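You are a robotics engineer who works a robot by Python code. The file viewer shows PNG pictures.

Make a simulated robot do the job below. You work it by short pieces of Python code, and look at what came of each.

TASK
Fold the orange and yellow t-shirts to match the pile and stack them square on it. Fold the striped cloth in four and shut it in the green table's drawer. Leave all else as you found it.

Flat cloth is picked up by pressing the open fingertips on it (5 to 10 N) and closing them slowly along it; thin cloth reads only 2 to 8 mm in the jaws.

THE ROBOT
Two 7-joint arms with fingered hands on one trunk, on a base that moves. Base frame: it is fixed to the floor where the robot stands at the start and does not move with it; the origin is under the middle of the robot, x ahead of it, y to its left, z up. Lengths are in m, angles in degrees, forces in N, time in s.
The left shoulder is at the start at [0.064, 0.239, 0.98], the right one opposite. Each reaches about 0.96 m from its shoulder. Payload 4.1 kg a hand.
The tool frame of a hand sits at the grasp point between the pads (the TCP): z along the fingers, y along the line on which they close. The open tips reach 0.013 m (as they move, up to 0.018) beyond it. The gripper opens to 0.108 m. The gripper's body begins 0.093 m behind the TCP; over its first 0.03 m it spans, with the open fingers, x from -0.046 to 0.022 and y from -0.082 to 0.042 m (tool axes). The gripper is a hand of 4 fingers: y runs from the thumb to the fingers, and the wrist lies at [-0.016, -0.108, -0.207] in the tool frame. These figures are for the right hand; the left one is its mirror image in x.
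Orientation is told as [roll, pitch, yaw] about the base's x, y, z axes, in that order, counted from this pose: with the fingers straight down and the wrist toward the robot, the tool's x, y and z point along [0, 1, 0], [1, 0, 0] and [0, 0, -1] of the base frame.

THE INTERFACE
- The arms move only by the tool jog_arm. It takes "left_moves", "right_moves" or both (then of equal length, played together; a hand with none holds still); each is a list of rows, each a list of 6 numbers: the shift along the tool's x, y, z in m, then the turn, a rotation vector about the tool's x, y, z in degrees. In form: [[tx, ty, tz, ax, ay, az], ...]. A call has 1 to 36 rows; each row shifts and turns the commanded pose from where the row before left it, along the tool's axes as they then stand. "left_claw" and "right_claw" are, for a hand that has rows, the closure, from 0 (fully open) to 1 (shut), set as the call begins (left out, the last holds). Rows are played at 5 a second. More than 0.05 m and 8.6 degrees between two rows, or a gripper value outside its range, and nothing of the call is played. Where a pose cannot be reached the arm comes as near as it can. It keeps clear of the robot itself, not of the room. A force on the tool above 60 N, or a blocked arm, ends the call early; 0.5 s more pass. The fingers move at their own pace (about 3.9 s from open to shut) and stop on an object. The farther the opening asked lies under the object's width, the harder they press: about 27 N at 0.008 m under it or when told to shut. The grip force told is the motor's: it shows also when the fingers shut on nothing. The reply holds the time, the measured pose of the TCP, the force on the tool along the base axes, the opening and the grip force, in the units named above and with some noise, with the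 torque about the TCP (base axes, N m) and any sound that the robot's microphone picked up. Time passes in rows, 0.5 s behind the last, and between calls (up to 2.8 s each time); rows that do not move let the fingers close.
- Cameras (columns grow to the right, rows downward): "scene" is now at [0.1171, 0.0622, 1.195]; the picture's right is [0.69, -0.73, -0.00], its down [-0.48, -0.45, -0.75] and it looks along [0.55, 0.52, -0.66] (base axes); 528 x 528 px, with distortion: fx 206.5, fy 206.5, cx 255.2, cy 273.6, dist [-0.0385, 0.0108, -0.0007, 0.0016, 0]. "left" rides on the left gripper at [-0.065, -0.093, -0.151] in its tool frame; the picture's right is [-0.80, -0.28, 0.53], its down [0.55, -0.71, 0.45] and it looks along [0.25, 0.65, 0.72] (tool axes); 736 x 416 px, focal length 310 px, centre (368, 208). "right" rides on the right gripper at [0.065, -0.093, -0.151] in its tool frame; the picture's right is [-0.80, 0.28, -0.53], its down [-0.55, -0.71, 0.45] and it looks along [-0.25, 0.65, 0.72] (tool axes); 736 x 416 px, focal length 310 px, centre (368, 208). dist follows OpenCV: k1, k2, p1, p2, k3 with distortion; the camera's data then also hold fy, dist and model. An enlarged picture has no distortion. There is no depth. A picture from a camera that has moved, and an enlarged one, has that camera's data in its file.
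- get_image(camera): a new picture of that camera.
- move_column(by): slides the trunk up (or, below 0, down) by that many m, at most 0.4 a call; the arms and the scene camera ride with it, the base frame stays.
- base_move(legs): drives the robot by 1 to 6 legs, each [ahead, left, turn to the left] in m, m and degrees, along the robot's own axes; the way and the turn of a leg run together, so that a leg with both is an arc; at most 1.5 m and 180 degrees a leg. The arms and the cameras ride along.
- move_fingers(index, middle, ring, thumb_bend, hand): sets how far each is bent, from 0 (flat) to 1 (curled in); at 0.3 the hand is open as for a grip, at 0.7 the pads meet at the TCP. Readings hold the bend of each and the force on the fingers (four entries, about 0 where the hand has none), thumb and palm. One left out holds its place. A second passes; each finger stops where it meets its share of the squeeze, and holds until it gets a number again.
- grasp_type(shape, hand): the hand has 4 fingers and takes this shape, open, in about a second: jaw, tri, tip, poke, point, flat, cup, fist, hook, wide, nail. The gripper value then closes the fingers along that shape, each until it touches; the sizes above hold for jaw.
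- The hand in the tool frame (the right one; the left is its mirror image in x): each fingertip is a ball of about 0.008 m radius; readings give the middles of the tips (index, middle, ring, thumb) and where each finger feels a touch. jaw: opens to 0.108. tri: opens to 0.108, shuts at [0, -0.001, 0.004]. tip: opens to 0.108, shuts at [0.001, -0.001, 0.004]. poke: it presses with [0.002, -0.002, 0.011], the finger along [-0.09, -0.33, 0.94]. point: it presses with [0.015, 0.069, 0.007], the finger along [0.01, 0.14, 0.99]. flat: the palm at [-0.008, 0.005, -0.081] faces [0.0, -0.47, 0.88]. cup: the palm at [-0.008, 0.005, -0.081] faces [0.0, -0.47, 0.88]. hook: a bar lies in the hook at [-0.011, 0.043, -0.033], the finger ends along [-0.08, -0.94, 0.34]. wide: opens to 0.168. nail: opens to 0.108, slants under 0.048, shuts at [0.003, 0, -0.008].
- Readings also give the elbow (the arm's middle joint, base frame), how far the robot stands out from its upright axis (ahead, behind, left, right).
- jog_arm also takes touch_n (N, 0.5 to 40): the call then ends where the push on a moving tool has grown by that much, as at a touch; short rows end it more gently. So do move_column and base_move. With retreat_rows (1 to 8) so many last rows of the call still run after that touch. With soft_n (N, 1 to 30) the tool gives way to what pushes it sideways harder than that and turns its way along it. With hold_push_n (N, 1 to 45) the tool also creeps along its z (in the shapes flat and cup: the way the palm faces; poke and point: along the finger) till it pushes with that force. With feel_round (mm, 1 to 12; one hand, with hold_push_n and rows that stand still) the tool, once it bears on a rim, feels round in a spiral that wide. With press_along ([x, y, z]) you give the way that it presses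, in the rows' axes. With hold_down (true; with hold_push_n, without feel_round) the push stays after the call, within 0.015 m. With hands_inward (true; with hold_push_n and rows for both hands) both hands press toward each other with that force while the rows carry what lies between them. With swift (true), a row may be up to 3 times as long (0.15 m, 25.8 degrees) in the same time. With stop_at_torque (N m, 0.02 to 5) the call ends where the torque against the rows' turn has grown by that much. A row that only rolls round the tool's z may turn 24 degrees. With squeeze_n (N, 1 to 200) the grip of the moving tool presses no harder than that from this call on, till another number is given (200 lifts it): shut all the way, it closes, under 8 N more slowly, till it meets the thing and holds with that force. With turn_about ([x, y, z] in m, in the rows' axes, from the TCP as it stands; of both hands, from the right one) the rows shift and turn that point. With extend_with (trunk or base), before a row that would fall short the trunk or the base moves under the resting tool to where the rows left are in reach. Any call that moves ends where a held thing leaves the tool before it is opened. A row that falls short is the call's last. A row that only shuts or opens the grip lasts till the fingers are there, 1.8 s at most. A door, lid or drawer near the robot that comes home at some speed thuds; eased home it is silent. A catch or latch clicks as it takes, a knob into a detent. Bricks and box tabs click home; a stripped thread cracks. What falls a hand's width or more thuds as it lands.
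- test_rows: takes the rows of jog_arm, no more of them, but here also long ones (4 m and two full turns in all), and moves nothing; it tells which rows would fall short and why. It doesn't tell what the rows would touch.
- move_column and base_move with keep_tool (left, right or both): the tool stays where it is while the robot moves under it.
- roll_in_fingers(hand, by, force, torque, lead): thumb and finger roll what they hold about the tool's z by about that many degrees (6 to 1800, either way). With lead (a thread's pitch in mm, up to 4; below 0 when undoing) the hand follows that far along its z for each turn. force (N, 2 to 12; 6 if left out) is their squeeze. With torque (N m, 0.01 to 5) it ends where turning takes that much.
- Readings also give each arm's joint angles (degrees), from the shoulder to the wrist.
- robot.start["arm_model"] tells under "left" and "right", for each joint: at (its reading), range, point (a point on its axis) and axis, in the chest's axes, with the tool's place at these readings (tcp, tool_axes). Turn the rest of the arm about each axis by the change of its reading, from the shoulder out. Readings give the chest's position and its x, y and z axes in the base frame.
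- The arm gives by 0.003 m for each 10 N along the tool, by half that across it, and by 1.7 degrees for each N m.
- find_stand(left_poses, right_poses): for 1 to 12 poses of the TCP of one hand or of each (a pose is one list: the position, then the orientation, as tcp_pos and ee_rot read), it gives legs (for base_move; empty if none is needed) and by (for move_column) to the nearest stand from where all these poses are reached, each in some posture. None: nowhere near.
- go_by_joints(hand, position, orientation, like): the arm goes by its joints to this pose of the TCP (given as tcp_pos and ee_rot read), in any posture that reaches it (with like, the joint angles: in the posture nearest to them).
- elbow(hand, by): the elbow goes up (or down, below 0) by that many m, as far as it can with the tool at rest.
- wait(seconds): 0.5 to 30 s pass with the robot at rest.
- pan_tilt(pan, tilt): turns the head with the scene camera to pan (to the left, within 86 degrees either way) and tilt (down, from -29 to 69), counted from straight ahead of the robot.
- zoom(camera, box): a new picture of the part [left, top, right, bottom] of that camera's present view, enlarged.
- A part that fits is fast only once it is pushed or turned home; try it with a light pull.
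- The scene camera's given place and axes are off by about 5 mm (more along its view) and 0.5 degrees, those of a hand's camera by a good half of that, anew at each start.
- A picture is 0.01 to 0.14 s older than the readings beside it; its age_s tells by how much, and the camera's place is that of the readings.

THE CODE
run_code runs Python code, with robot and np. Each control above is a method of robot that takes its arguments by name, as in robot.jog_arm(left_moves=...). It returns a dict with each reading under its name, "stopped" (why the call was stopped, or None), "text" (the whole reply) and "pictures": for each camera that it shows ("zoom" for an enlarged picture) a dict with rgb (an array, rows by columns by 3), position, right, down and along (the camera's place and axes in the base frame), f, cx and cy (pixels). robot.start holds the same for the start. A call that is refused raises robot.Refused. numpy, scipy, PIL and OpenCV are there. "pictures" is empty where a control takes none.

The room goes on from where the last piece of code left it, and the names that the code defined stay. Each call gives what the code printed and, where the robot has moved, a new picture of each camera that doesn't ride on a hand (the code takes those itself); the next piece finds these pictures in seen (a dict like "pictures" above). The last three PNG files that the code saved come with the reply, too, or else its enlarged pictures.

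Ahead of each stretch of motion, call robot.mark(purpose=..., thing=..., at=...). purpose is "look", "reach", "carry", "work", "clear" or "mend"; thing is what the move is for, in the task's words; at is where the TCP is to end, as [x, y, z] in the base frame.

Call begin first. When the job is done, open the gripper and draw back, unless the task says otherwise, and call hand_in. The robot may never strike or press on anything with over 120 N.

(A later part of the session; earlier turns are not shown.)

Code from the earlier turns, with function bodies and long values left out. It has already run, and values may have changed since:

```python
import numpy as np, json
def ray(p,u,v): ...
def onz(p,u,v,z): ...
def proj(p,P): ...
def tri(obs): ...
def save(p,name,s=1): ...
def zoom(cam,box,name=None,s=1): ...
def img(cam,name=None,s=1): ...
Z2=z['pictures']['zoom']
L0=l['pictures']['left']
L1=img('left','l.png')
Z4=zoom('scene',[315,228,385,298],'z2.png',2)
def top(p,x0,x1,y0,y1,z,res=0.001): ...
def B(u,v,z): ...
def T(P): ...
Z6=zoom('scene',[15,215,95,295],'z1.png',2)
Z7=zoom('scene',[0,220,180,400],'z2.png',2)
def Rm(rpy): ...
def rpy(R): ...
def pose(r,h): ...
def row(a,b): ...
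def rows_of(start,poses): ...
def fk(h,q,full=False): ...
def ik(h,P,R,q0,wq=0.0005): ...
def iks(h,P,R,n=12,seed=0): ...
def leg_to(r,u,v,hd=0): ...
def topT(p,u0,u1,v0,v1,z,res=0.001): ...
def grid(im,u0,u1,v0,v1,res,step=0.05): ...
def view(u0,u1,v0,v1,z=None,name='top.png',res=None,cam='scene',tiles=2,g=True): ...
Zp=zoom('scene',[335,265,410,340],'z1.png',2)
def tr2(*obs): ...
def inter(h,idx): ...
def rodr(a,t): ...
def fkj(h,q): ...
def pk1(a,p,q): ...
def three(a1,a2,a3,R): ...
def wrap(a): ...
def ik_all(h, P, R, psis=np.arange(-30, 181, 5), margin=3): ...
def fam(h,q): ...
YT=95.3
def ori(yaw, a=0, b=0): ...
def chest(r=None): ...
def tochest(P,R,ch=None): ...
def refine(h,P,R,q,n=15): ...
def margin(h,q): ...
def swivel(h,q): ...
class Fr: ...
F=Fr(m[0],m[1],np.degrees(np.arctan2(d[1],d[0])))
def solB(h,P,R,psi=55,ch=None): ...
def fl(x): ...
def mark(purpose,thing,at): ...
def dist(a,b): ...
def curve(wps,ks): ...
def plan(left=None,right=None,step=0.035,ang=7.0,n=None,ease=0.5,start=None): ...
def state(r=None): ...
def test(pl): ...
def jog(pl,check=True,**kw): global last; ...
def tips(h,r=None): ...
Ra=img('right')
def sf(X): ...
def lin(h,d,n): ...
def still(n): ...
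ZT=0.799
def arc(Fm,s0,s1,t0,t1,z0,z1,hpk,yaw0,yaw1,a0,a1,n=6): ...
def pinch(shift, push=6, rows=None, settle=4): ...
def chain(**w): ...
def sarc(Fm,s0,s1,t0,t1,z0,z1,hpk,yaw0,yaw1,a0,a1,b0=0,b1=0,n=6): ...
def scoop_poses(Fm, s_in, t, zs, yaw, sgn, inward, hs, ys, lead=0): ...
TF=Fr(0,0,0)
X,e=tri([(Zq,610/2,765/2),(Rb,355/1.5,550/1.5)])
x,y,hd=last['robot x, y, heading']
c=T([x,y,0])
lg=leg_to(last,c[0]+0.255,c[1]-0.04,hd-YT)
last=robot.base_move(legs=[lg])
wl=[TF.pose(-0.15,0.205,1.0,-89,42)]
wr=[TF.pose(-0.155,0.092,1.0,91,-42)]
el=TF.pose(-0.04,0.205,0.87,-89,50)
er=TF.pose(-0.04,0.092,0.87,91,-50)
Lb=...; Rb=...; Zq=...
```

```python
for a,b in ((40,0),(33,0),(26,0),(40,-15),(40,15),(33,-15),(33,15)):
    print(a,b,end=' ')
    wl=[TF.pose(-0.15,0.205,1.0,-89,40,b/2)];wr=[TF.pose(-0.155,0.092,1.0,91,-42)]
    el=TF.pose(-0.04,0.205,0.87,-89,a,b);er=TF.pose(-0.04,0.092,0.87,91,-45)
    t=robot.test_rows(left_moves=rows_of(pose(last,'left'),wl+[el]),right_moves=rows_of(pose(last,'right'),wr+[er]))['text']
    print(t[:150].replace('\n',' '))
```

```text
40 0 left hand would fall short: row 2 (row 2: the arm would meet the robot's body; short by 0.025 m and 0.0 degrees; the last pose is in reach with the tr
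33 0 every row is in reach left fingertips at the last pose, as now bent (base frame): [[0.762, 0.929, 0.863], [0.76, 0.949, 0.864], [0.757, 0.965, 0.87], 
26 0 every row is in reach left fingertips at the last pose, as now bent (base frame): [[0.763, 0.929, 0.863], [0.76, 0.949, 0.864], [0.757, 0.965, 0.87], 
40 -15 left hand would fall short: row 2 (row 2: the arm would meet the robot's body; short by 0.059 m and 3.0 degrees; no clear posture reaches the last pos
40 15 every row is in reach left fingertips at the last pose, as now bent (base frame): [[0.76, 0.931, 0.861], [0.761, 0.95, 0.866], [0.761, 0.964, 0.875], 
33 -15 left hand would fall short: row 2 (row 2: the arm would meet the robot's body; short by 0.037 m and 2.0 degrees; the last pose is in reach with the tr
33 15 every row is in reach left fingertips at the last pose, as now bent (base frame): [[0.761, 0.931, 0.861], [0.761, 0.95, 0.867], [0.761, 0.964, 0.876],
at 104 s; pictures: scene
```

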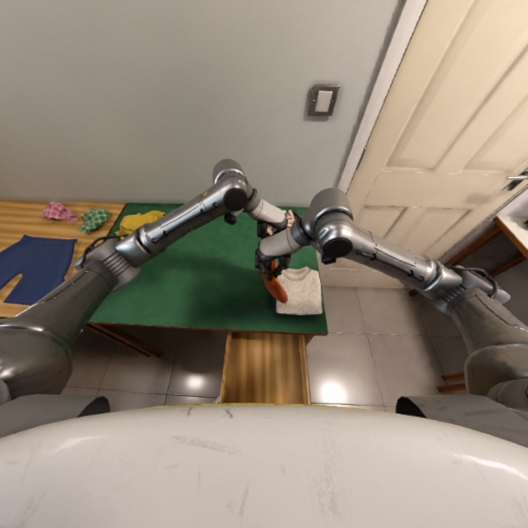

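```python
wl=[TF.pose(-0.145,0.205,1.0,-89,33)];wr=[TF.pose(-0.150,0.092,1.0,91,-42)]
jog(plan(left=wl,right=wr,step=0.02,ang=6))
Lb=img('left','l.png',1.5);Rb=img('right','r.png',1.5)
Zq=zoom('scene',[225,215,345,335],'z3.png',2)
```

```text
9 rows: ok
L uvz [-0.1442  0.2042  0.9995] yaw -89 a 33 F [0.1, -3.5, 0.4] w 0.0 gf 26.8 ff [0.1, 0.0, 0.0, 0.0, 0.1, 0.0] q [74, 10, -65, 86, 72, -93, -5]
R uvz [-0.1504  0.0919  0.9998] yaw 91 a -42 F [-1.8, 2.7, 1.9] w 0.0 gf 27.1 ff [0.0, 0.0, 0.0, 0.0, 0.0, 0.0] q [12, 47, -20, 125, 112, -53, -56]
t 107.5 stopped None {"left joints allow a turn about the tool's z of": [60.0, -80.0], "right joints allow a turn about the tool's z of": [80.0, -90.0]} chest z 1.3005
at 108 s; pictures: scene, l.png, r.png, z3.png
```

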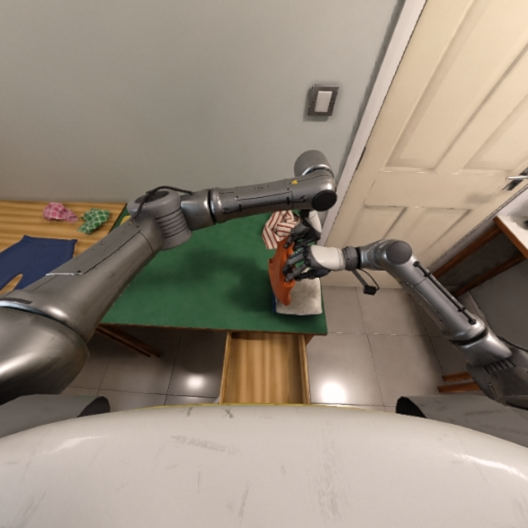

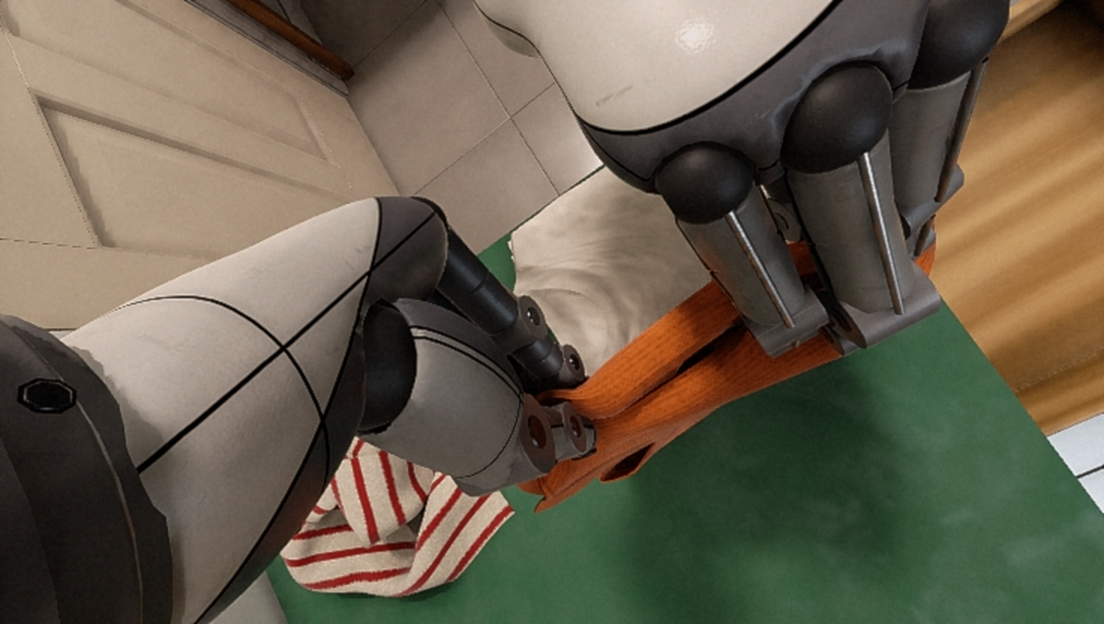

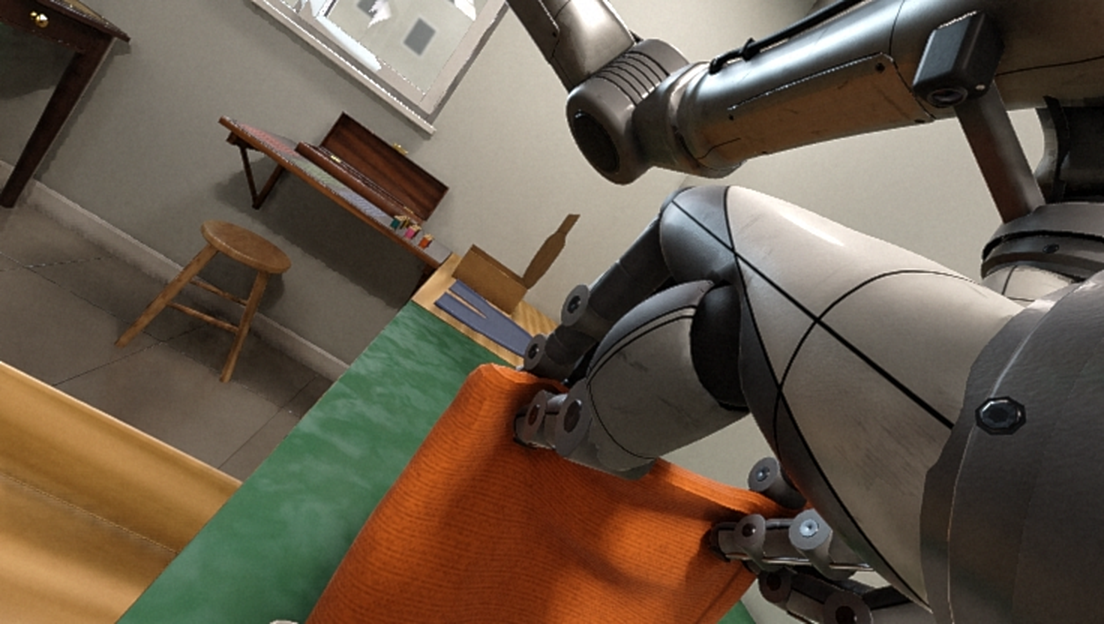

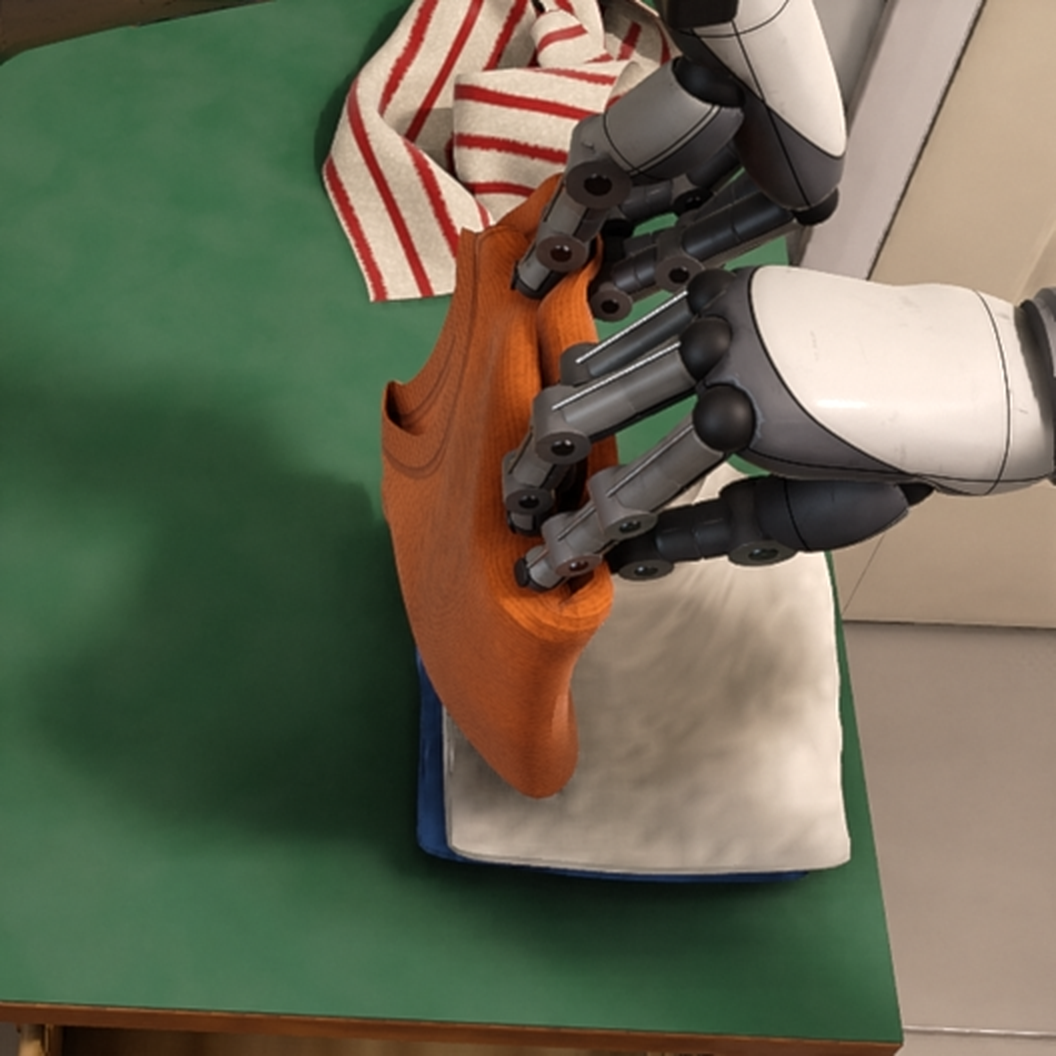

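```python
wl=[TF.pose(-0.165,0.205,0.998,-89,33),TF.pose(-0.158,0.205,0.981,-89,33),TF.pose(-0.125,0.205,0.968,-89,33),TF.pose(-0.092,0.205,0.948,-89,33)]
wr=[TF.pose(-0.186,0.092,0.998,91,-45),TF.pose(-0.178,0.092,0.981,91,-47),TF.pose(-0.135,0.092,0.970,91,-48),TF.pose(-0.096,0.092,0.950,91,-48)]
jog(plan(left=wl,right=wr,step=0.014,ang=6))
Lb=img('left','l.png',1.5);Rb=img('right','r.png',1.5)
Zq=zoom('scene',[240,230,345,335],'z3.png',2)
```

```text
12 rows: ok
L uvz [-0.0918  0.2049  0.9485] yaw -89 a 33 F [-0.1, -2.0, -0.8] w 0.0 gf 27.3 ff [0.0, 0.0, 0.0, 0.0, 0.0, 0.0] q [73, 1, -69, 74, 68, -88, -8]
R uvz [-0.096   0.0915  0.9508] yaw 91 a -48 F [-1.0, 3.2, 2.4] w 0.0 gf 27.0 ff [0.1, 0.1, 0.0, 0.1, 0.0, 0.0] q [5, 44, -12, 113, 123, -64, -74]
t 110.8 stopped None {"left joints allow a turn about the tool's z of": [30.0, -90.0], "right joints allow a turn about the tool's z of": [40.0, -100.0]} chest z 1.3005
at 111 s; pictures: scene, l.png, r.png, z3.png
```

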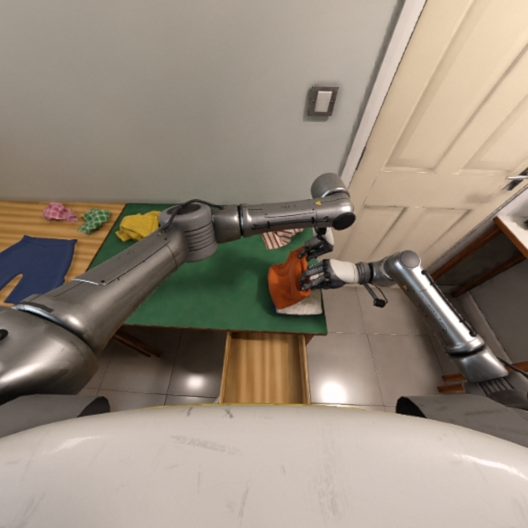

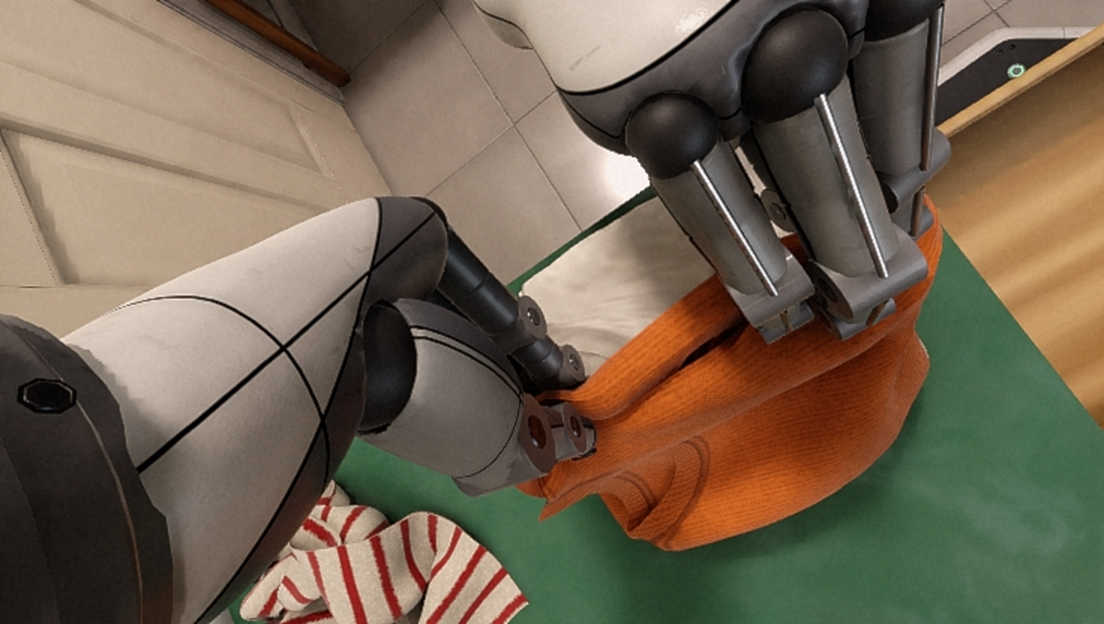

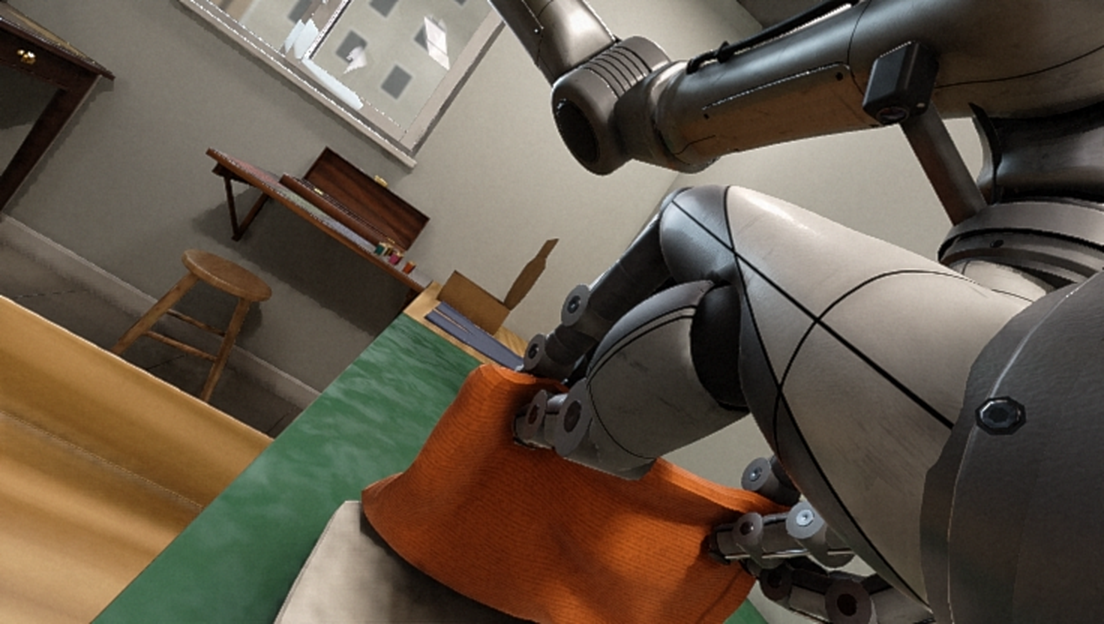

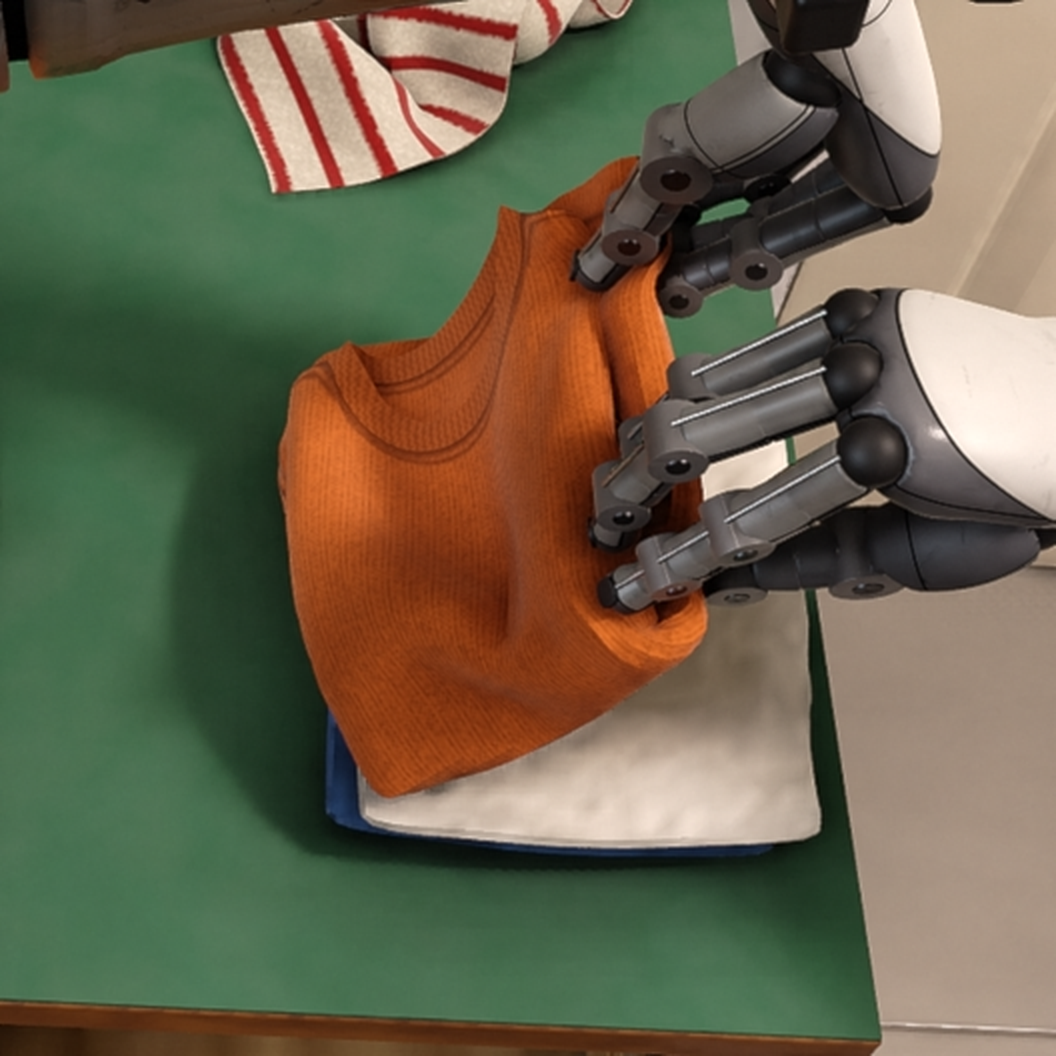

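```python
wl=[TF.pose(-0.055,0.202,0.918,-89,33),TF.pose(-0.036,0.200,0.882,-89,33)]
wr=[TF.pose(-0.062,0.089,0.918,91,-48),TF.pose(-0.042,0.086,0.880,91,-48)]
jog(plan(left=wl,right=wr,step=0.014,ang=6))
Lb=img('left','l.png',1.5);Rb=img('right','r.png',1.5)
Zq=zoom('scene',[255,245,345,335],'z3.png',2)
```

```text
8 rows: ok
L uvz [-0.0361  0.2004  0.8818] yaw -89 a 33 F [-0.6, -1.7, 0.9] w 0.0 gf 27.0 ff [0.0, 0.1, 0.0, 0.0, 0.0, 0.1] q [82, -10, -88, 54, 85, -69, -12]
R uvz [-0.0421  0.0864  0.8798] yaw 91 a -48 F [-3.2, 2.3, 2.6] w 0.0 gf 26.7 ff [0.0, 0.0, 0.1, 0.0, 0.0, 0.0] q [2, 42, -10, 100, 126, -74, -86]
t 113.1 stopped None {"left joints allow a turn about the tool's z of": [0.0, -60.0], "right joints allow a turn about the tool's z of": [60.0, -90.0]} chest z 1.3
at 113 s; pictures: scene, l.png, r.png, z3.png
```

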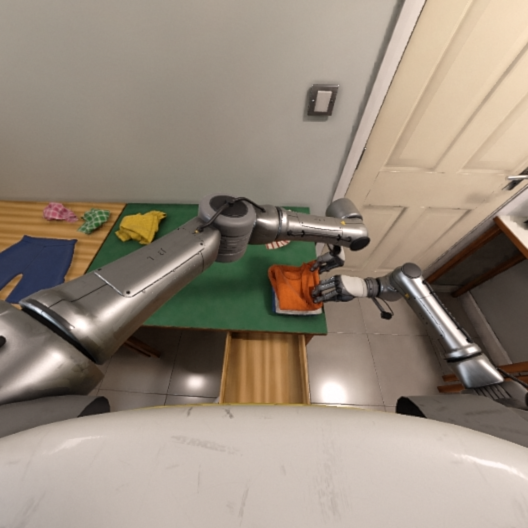

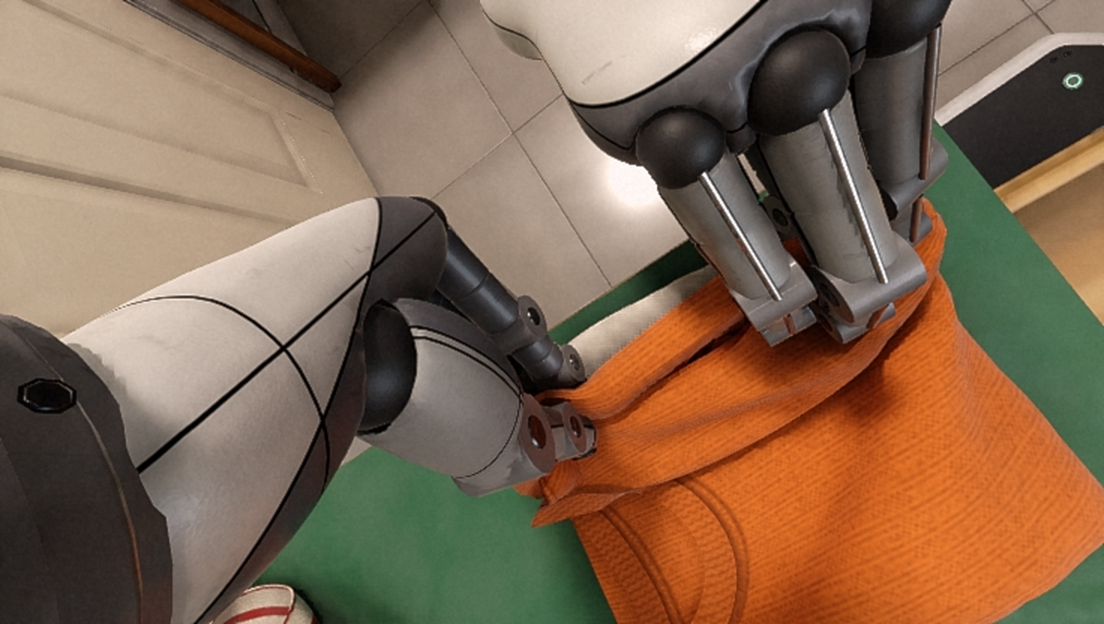

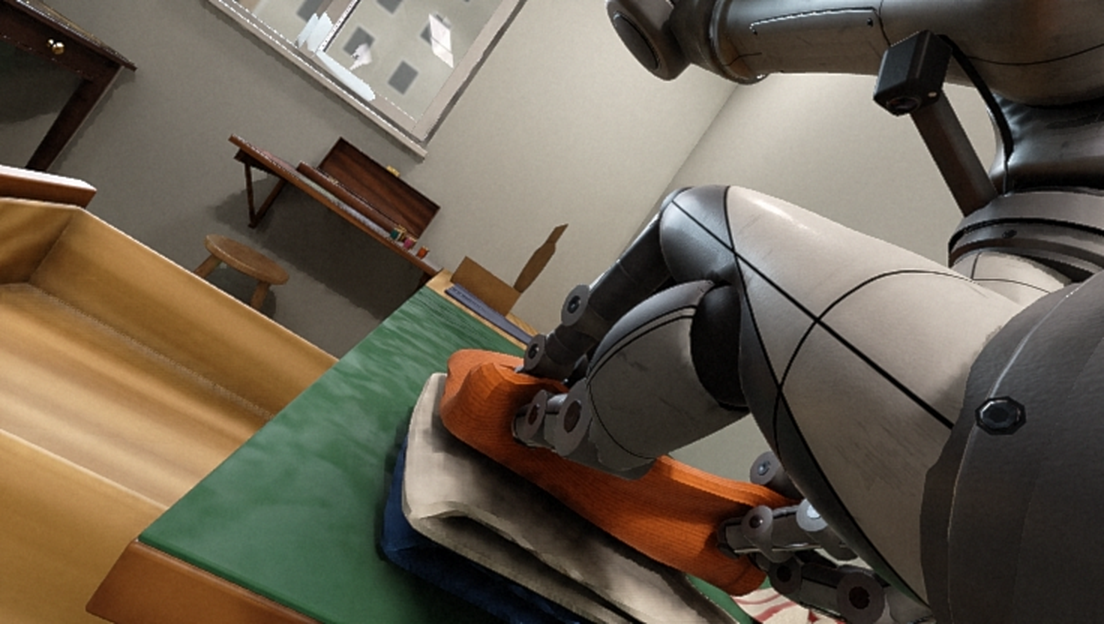

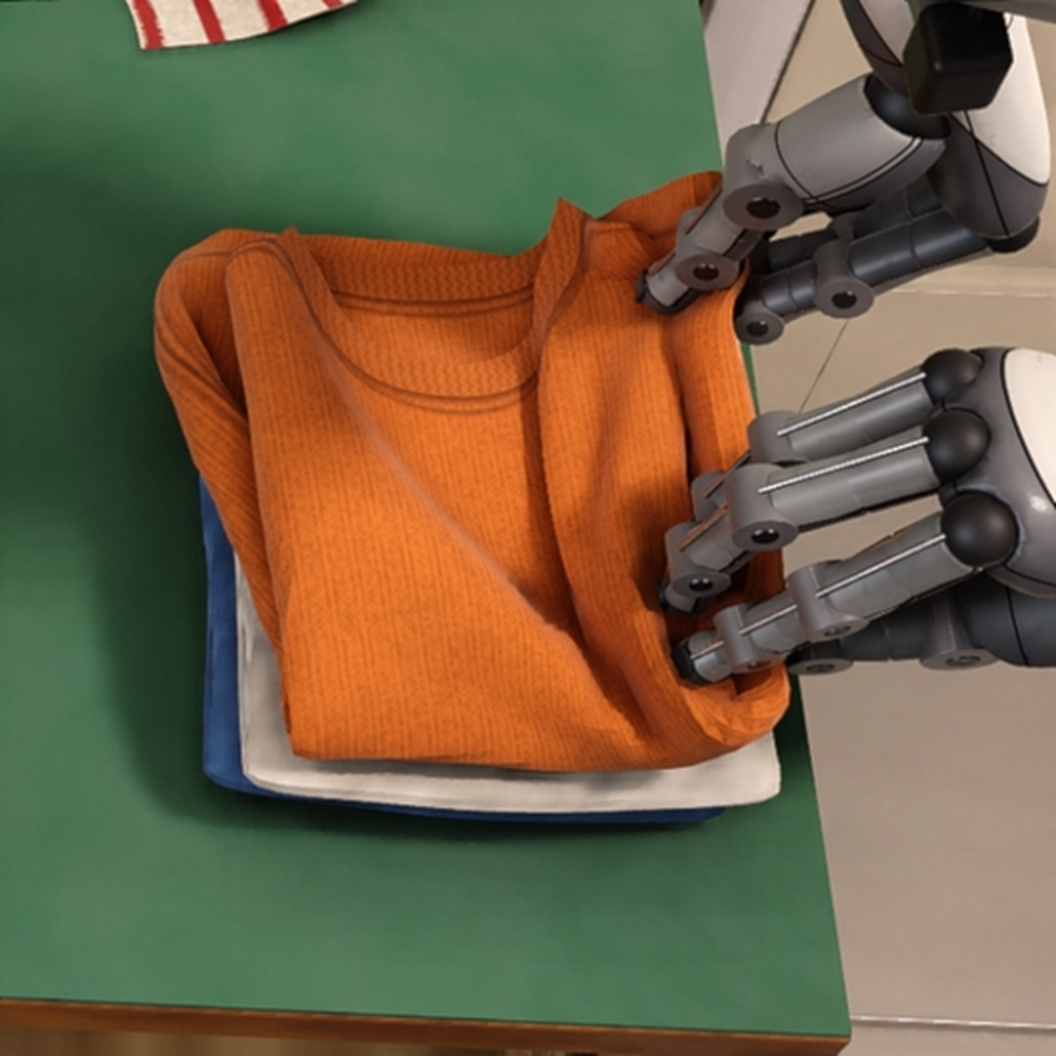

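```python
mark('clear','orange t-shirt',B(0.02,0.086,0.92))
wl=[TF.pose(-0.030,0.199,0.878,-89,31)];wr=[TF.pose(-0.040,0.083,0.876,91,-48)]
jog(plan(left=wl,right=wr,n=6),left_claw=0.7,right_claw=0.7)
wl=[TF.pose(-0.014,0.199,0.905,-89,22),TF.pose(-0.05,0.215,0.96,-85,8),TF.pose(-0.24,0.24,0.96,-85,0)]
wr=[TF.pose(-0.012,0.083,0.893,91,-42),TF.pose(0.02,0.075,0.93,88,-30),TF.pose(0.04,0.06,0.97,80,-15)]
jog(plan(left=wl,right=wr,step=0.028,ang=7))
Lb=img('left','l.png',1.5);Rb=img('right','r.png',1.5)
Zq=zoom('scene',[255,245,345,335],'z3.png',2)
```

```text
6 rows: ok
L uvz [-0.0305  0.1997  0.8776] yaw -89 a 31 F [0.3, -1.3, 0.0] w 0.0322 gf 0.1 ff [0.0, 0.1, 0.0, 0.0, 0.0, 0.1] q [81, -10, -88, 54, 84, -68, -11]
R uvz [-0.0397  0.083   0.876 ] yaw 91 a -48 F [-1.1, 2.3, 1.9] w 0.0343 gf 0.0 ff [0.0, 0.1, 0.0, 0.1, 0.1, 0.0] q [2, 42, -10, 99, 126, -74, -87]
t 115.3 stopped None {"left joints allow a turn about the tool's z of": [0.0, -60.0], "right joints allow a turn about the tool's z of": [60.0, -100.0]} chest z 1.3
13 rows: ok
L uvz [-0.241   0.2401  0.9599] yaw -85 a -0 F [1.7, -1.5, -0.3] w 0.0322 gf 0.0 ff [0.0, 0.0, 0.0, 0.1, 0.0, 0.0] q [69, 40, -76, 102, 86, -46, -17]
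R uvz [0.0399 0.0612 0.9698] yaw 80 a -15 F [-0.7, 0.6, 0.2] w 0.0343 gf 0.0 ff [0.0, 0.0, 0.0, 0.0, 0.0, 0.0] q [-4, 70, -7, 132, 103, -55, -48]
t 118.5 stopped None {"left joints allow a turn about the tool's z of": [160.0, -170.0], "right joints allow a turn about the tool's z of": [40.0, -170.0]} chest z 1.3009
at 119 s; pictures: scene, l.png, r.png, z3.png
```

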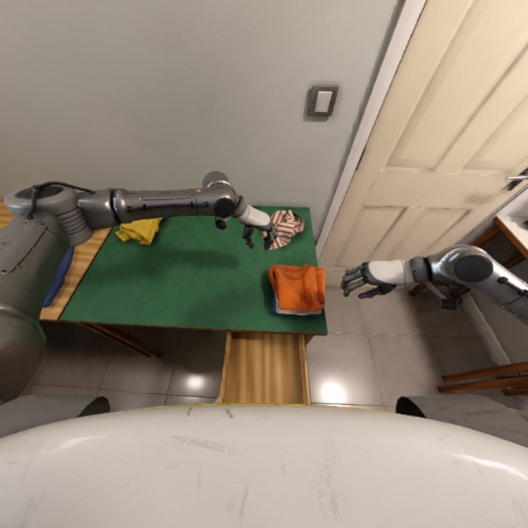

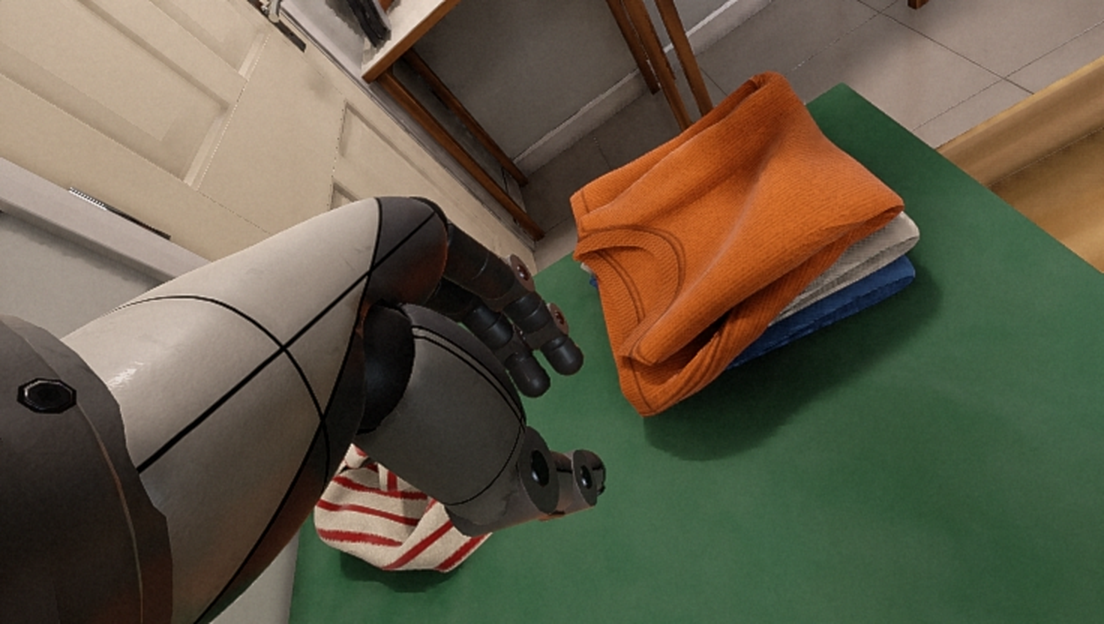

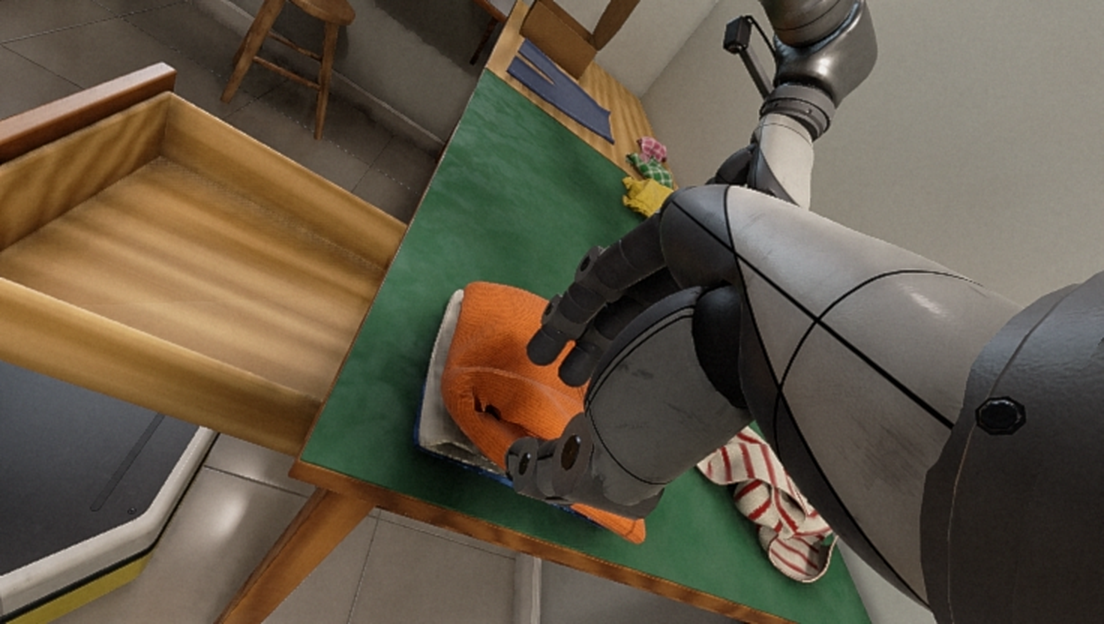

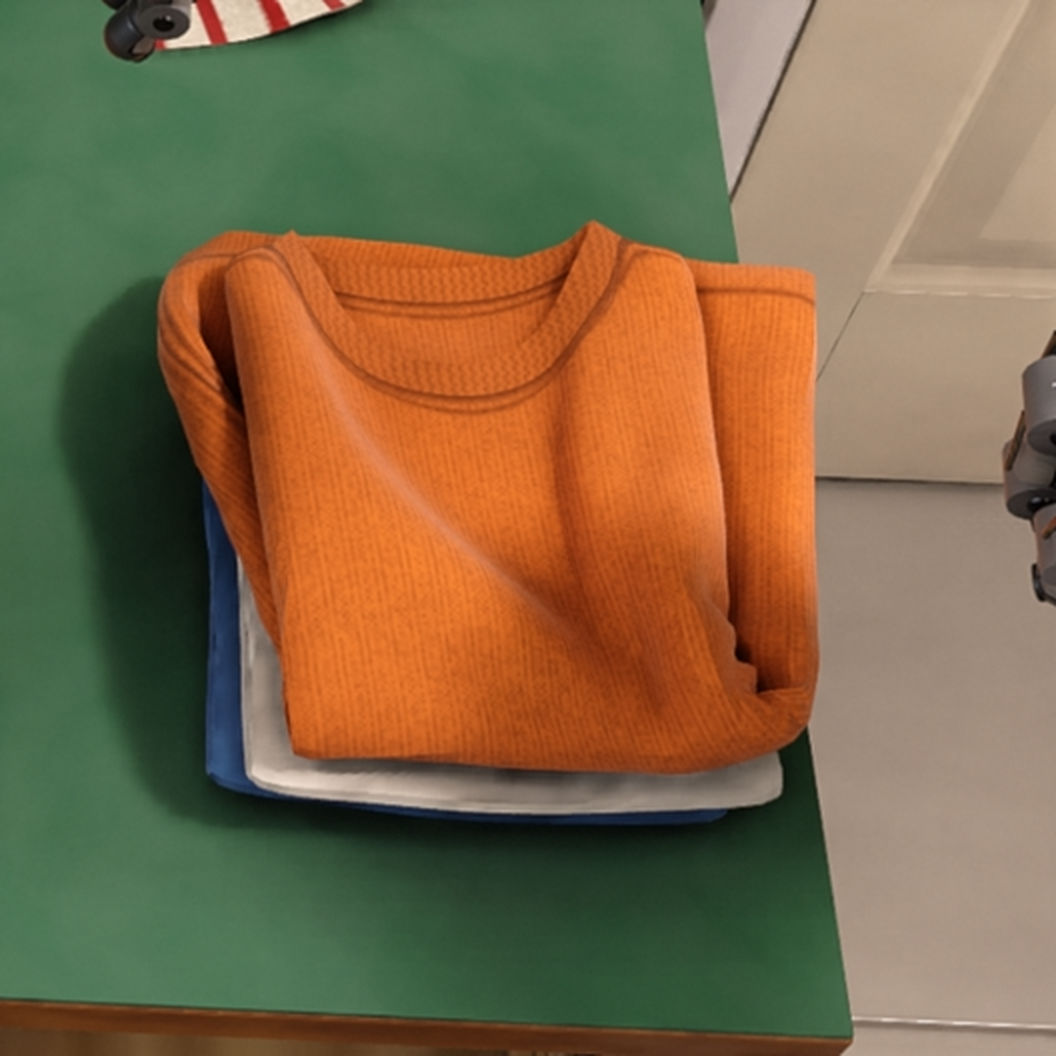

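```python
def t3(obs):
    X,e=tri(obs);return T(X).round(4),np.round(e,4)
print('hem L corner',t3([(Zq,159/2,335/2),(Lb,648/1.5,416/1.5)]))
print('hem R corner',t3([(Zq,814/2,272/2),(Lb,570/1.5,198/1.5),(Rb,642/1.5,530/1.5)]))
print('neck L',t3([(Zq,292/2,231/2),(Lb,617/1.5,353/1.5)]),'neck R',t3([(Zq,594/2,221/2),(Lb,573/1.5,256/1.5)]))
print('near L',t3([(Zq,295/2,755/2),(Lb,903/1.5,205/1.5),(Rb,465/1.5,285/1.5)]))
print('near R',t3([(Zq,808/2,715/2),(Lb,765/1.5,73/1.5)]))
print('shoulder L',t3([(Zq,228/2,265/2),(Lb,648/1.5,366/1.5)]))
view(-0.25,0.05,0.0,0.3,z=0.855,tiles=1)
zoom('left',[360,30,640,310],'z1.png',1.5);zoom('right',[260,170,460,380],'z2.png',1.5)
```

```text
hem L corner (array([-0.1969,  0.2438,  0.7982]), array([0.0097, 0.0097]))
hem R corner (array([0.004 , 0.2313, 0.8529]), array([0.0039, 0.0025, 0.0025]))
neck L (array([-0.1624,  0.242 ,  0.8512]), array([0.0007, 0.0007])) neck R (array([-0.0626,  0.2482,  0.8533]), array([0.0013, 0.0013]))
near L (array([-0.1644,  0.058 ,  0.8484]), array([0.0017, 0.0015, 0.0009]))
near R (array([-0.023 ,  0.064 ,  0.8686]), array([0.0022, 0.0022]))
shoulder L (array([-0.1839,  0.225 ,  0.8547]), array([0.0005, 0.0005]))
at 119 s; pictures: top.png, z1.png, z2.png
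```

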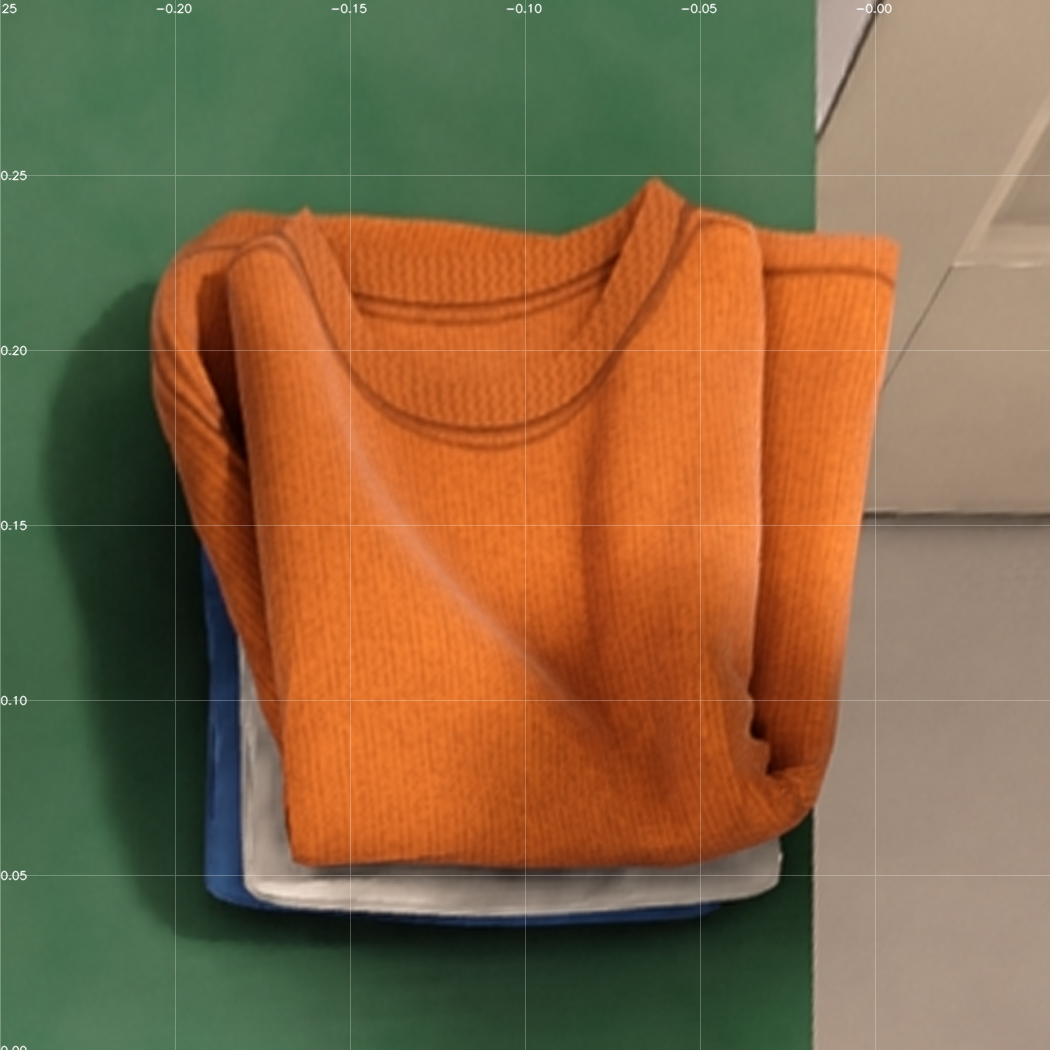

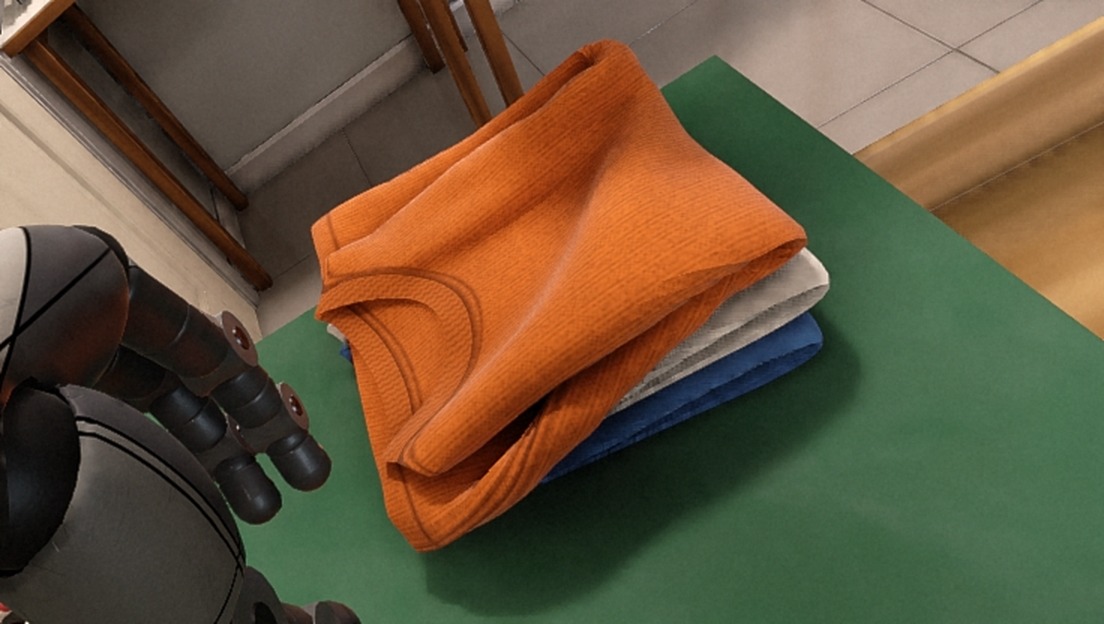

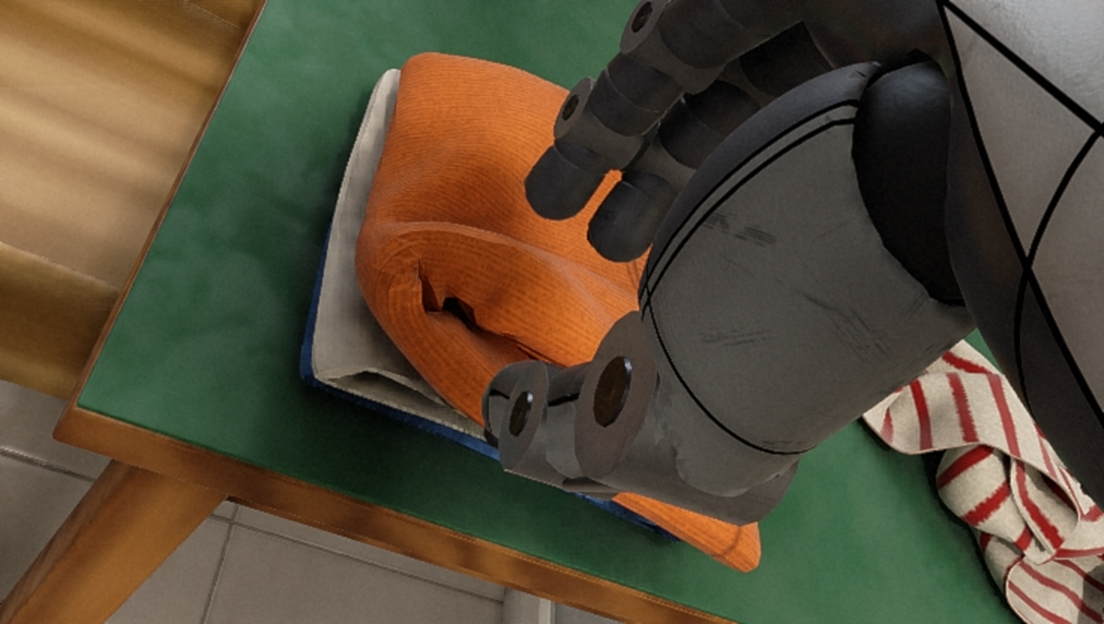

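```python
mark('mend','orange t-shirt',B(-0.19,0.19,0.845))
wl=[TF.pose(-0.255,0.205,0.90,-88,-25),TF.pose(-0.238,0.190,0.845,-88,-40)]
wr=[TF.pose(0.055,0.15,0.91,86,-28),TF.pose(0.036,0.192,0.851,88,-40)]
if chain(left=wl+[TF.pose(-0.19,0.19,0.845,-88,-40)],right=wr+[TF.pose(-0.017,0.192,0.851,88,-40)]):
    jog(plan(left=wl,right=wr,step=0.025,ang=6),left_claw=0.97,right_claw=0.97)
    Lb=img('left','l.png',1.5);Rb=img('right','r.png',1.5)
    Zq=zoom('scene',[245,235,355,345],'z3.png',2)
```

```text
3 rows: ok
9 rows: ok
L uvz [-0.238   0.1902  0.8444] yaw -88 a -40 F [3.1, 0.2, -0.4] w 0.0041 gf 0.0 ff [0.1, 0.0, 0.0, 0.0, 0.1, 0.1] q [35, 33, -49, 86, 123, -45, -83]
R uvz [0.0361 0.1924 0.8515] yaw 88 a -40 F [-1.5, -0.5, 0.6] w 0.0046 gf 0.0 ff [0.0, 0.1, 0.0, 0.0, 0.0, 0.0] q [18, 43, -12, 75, 122, -82, -90]
t 121.6 stopped None {"left joints allow a turn about the tool's z of": [140.0, -80.0], "right joints allow a turn about the tool's z of": [60.0, -100.0]} chest z 1.3
at 122 s; pictures: scene, l.png, r.png, z3.png
```

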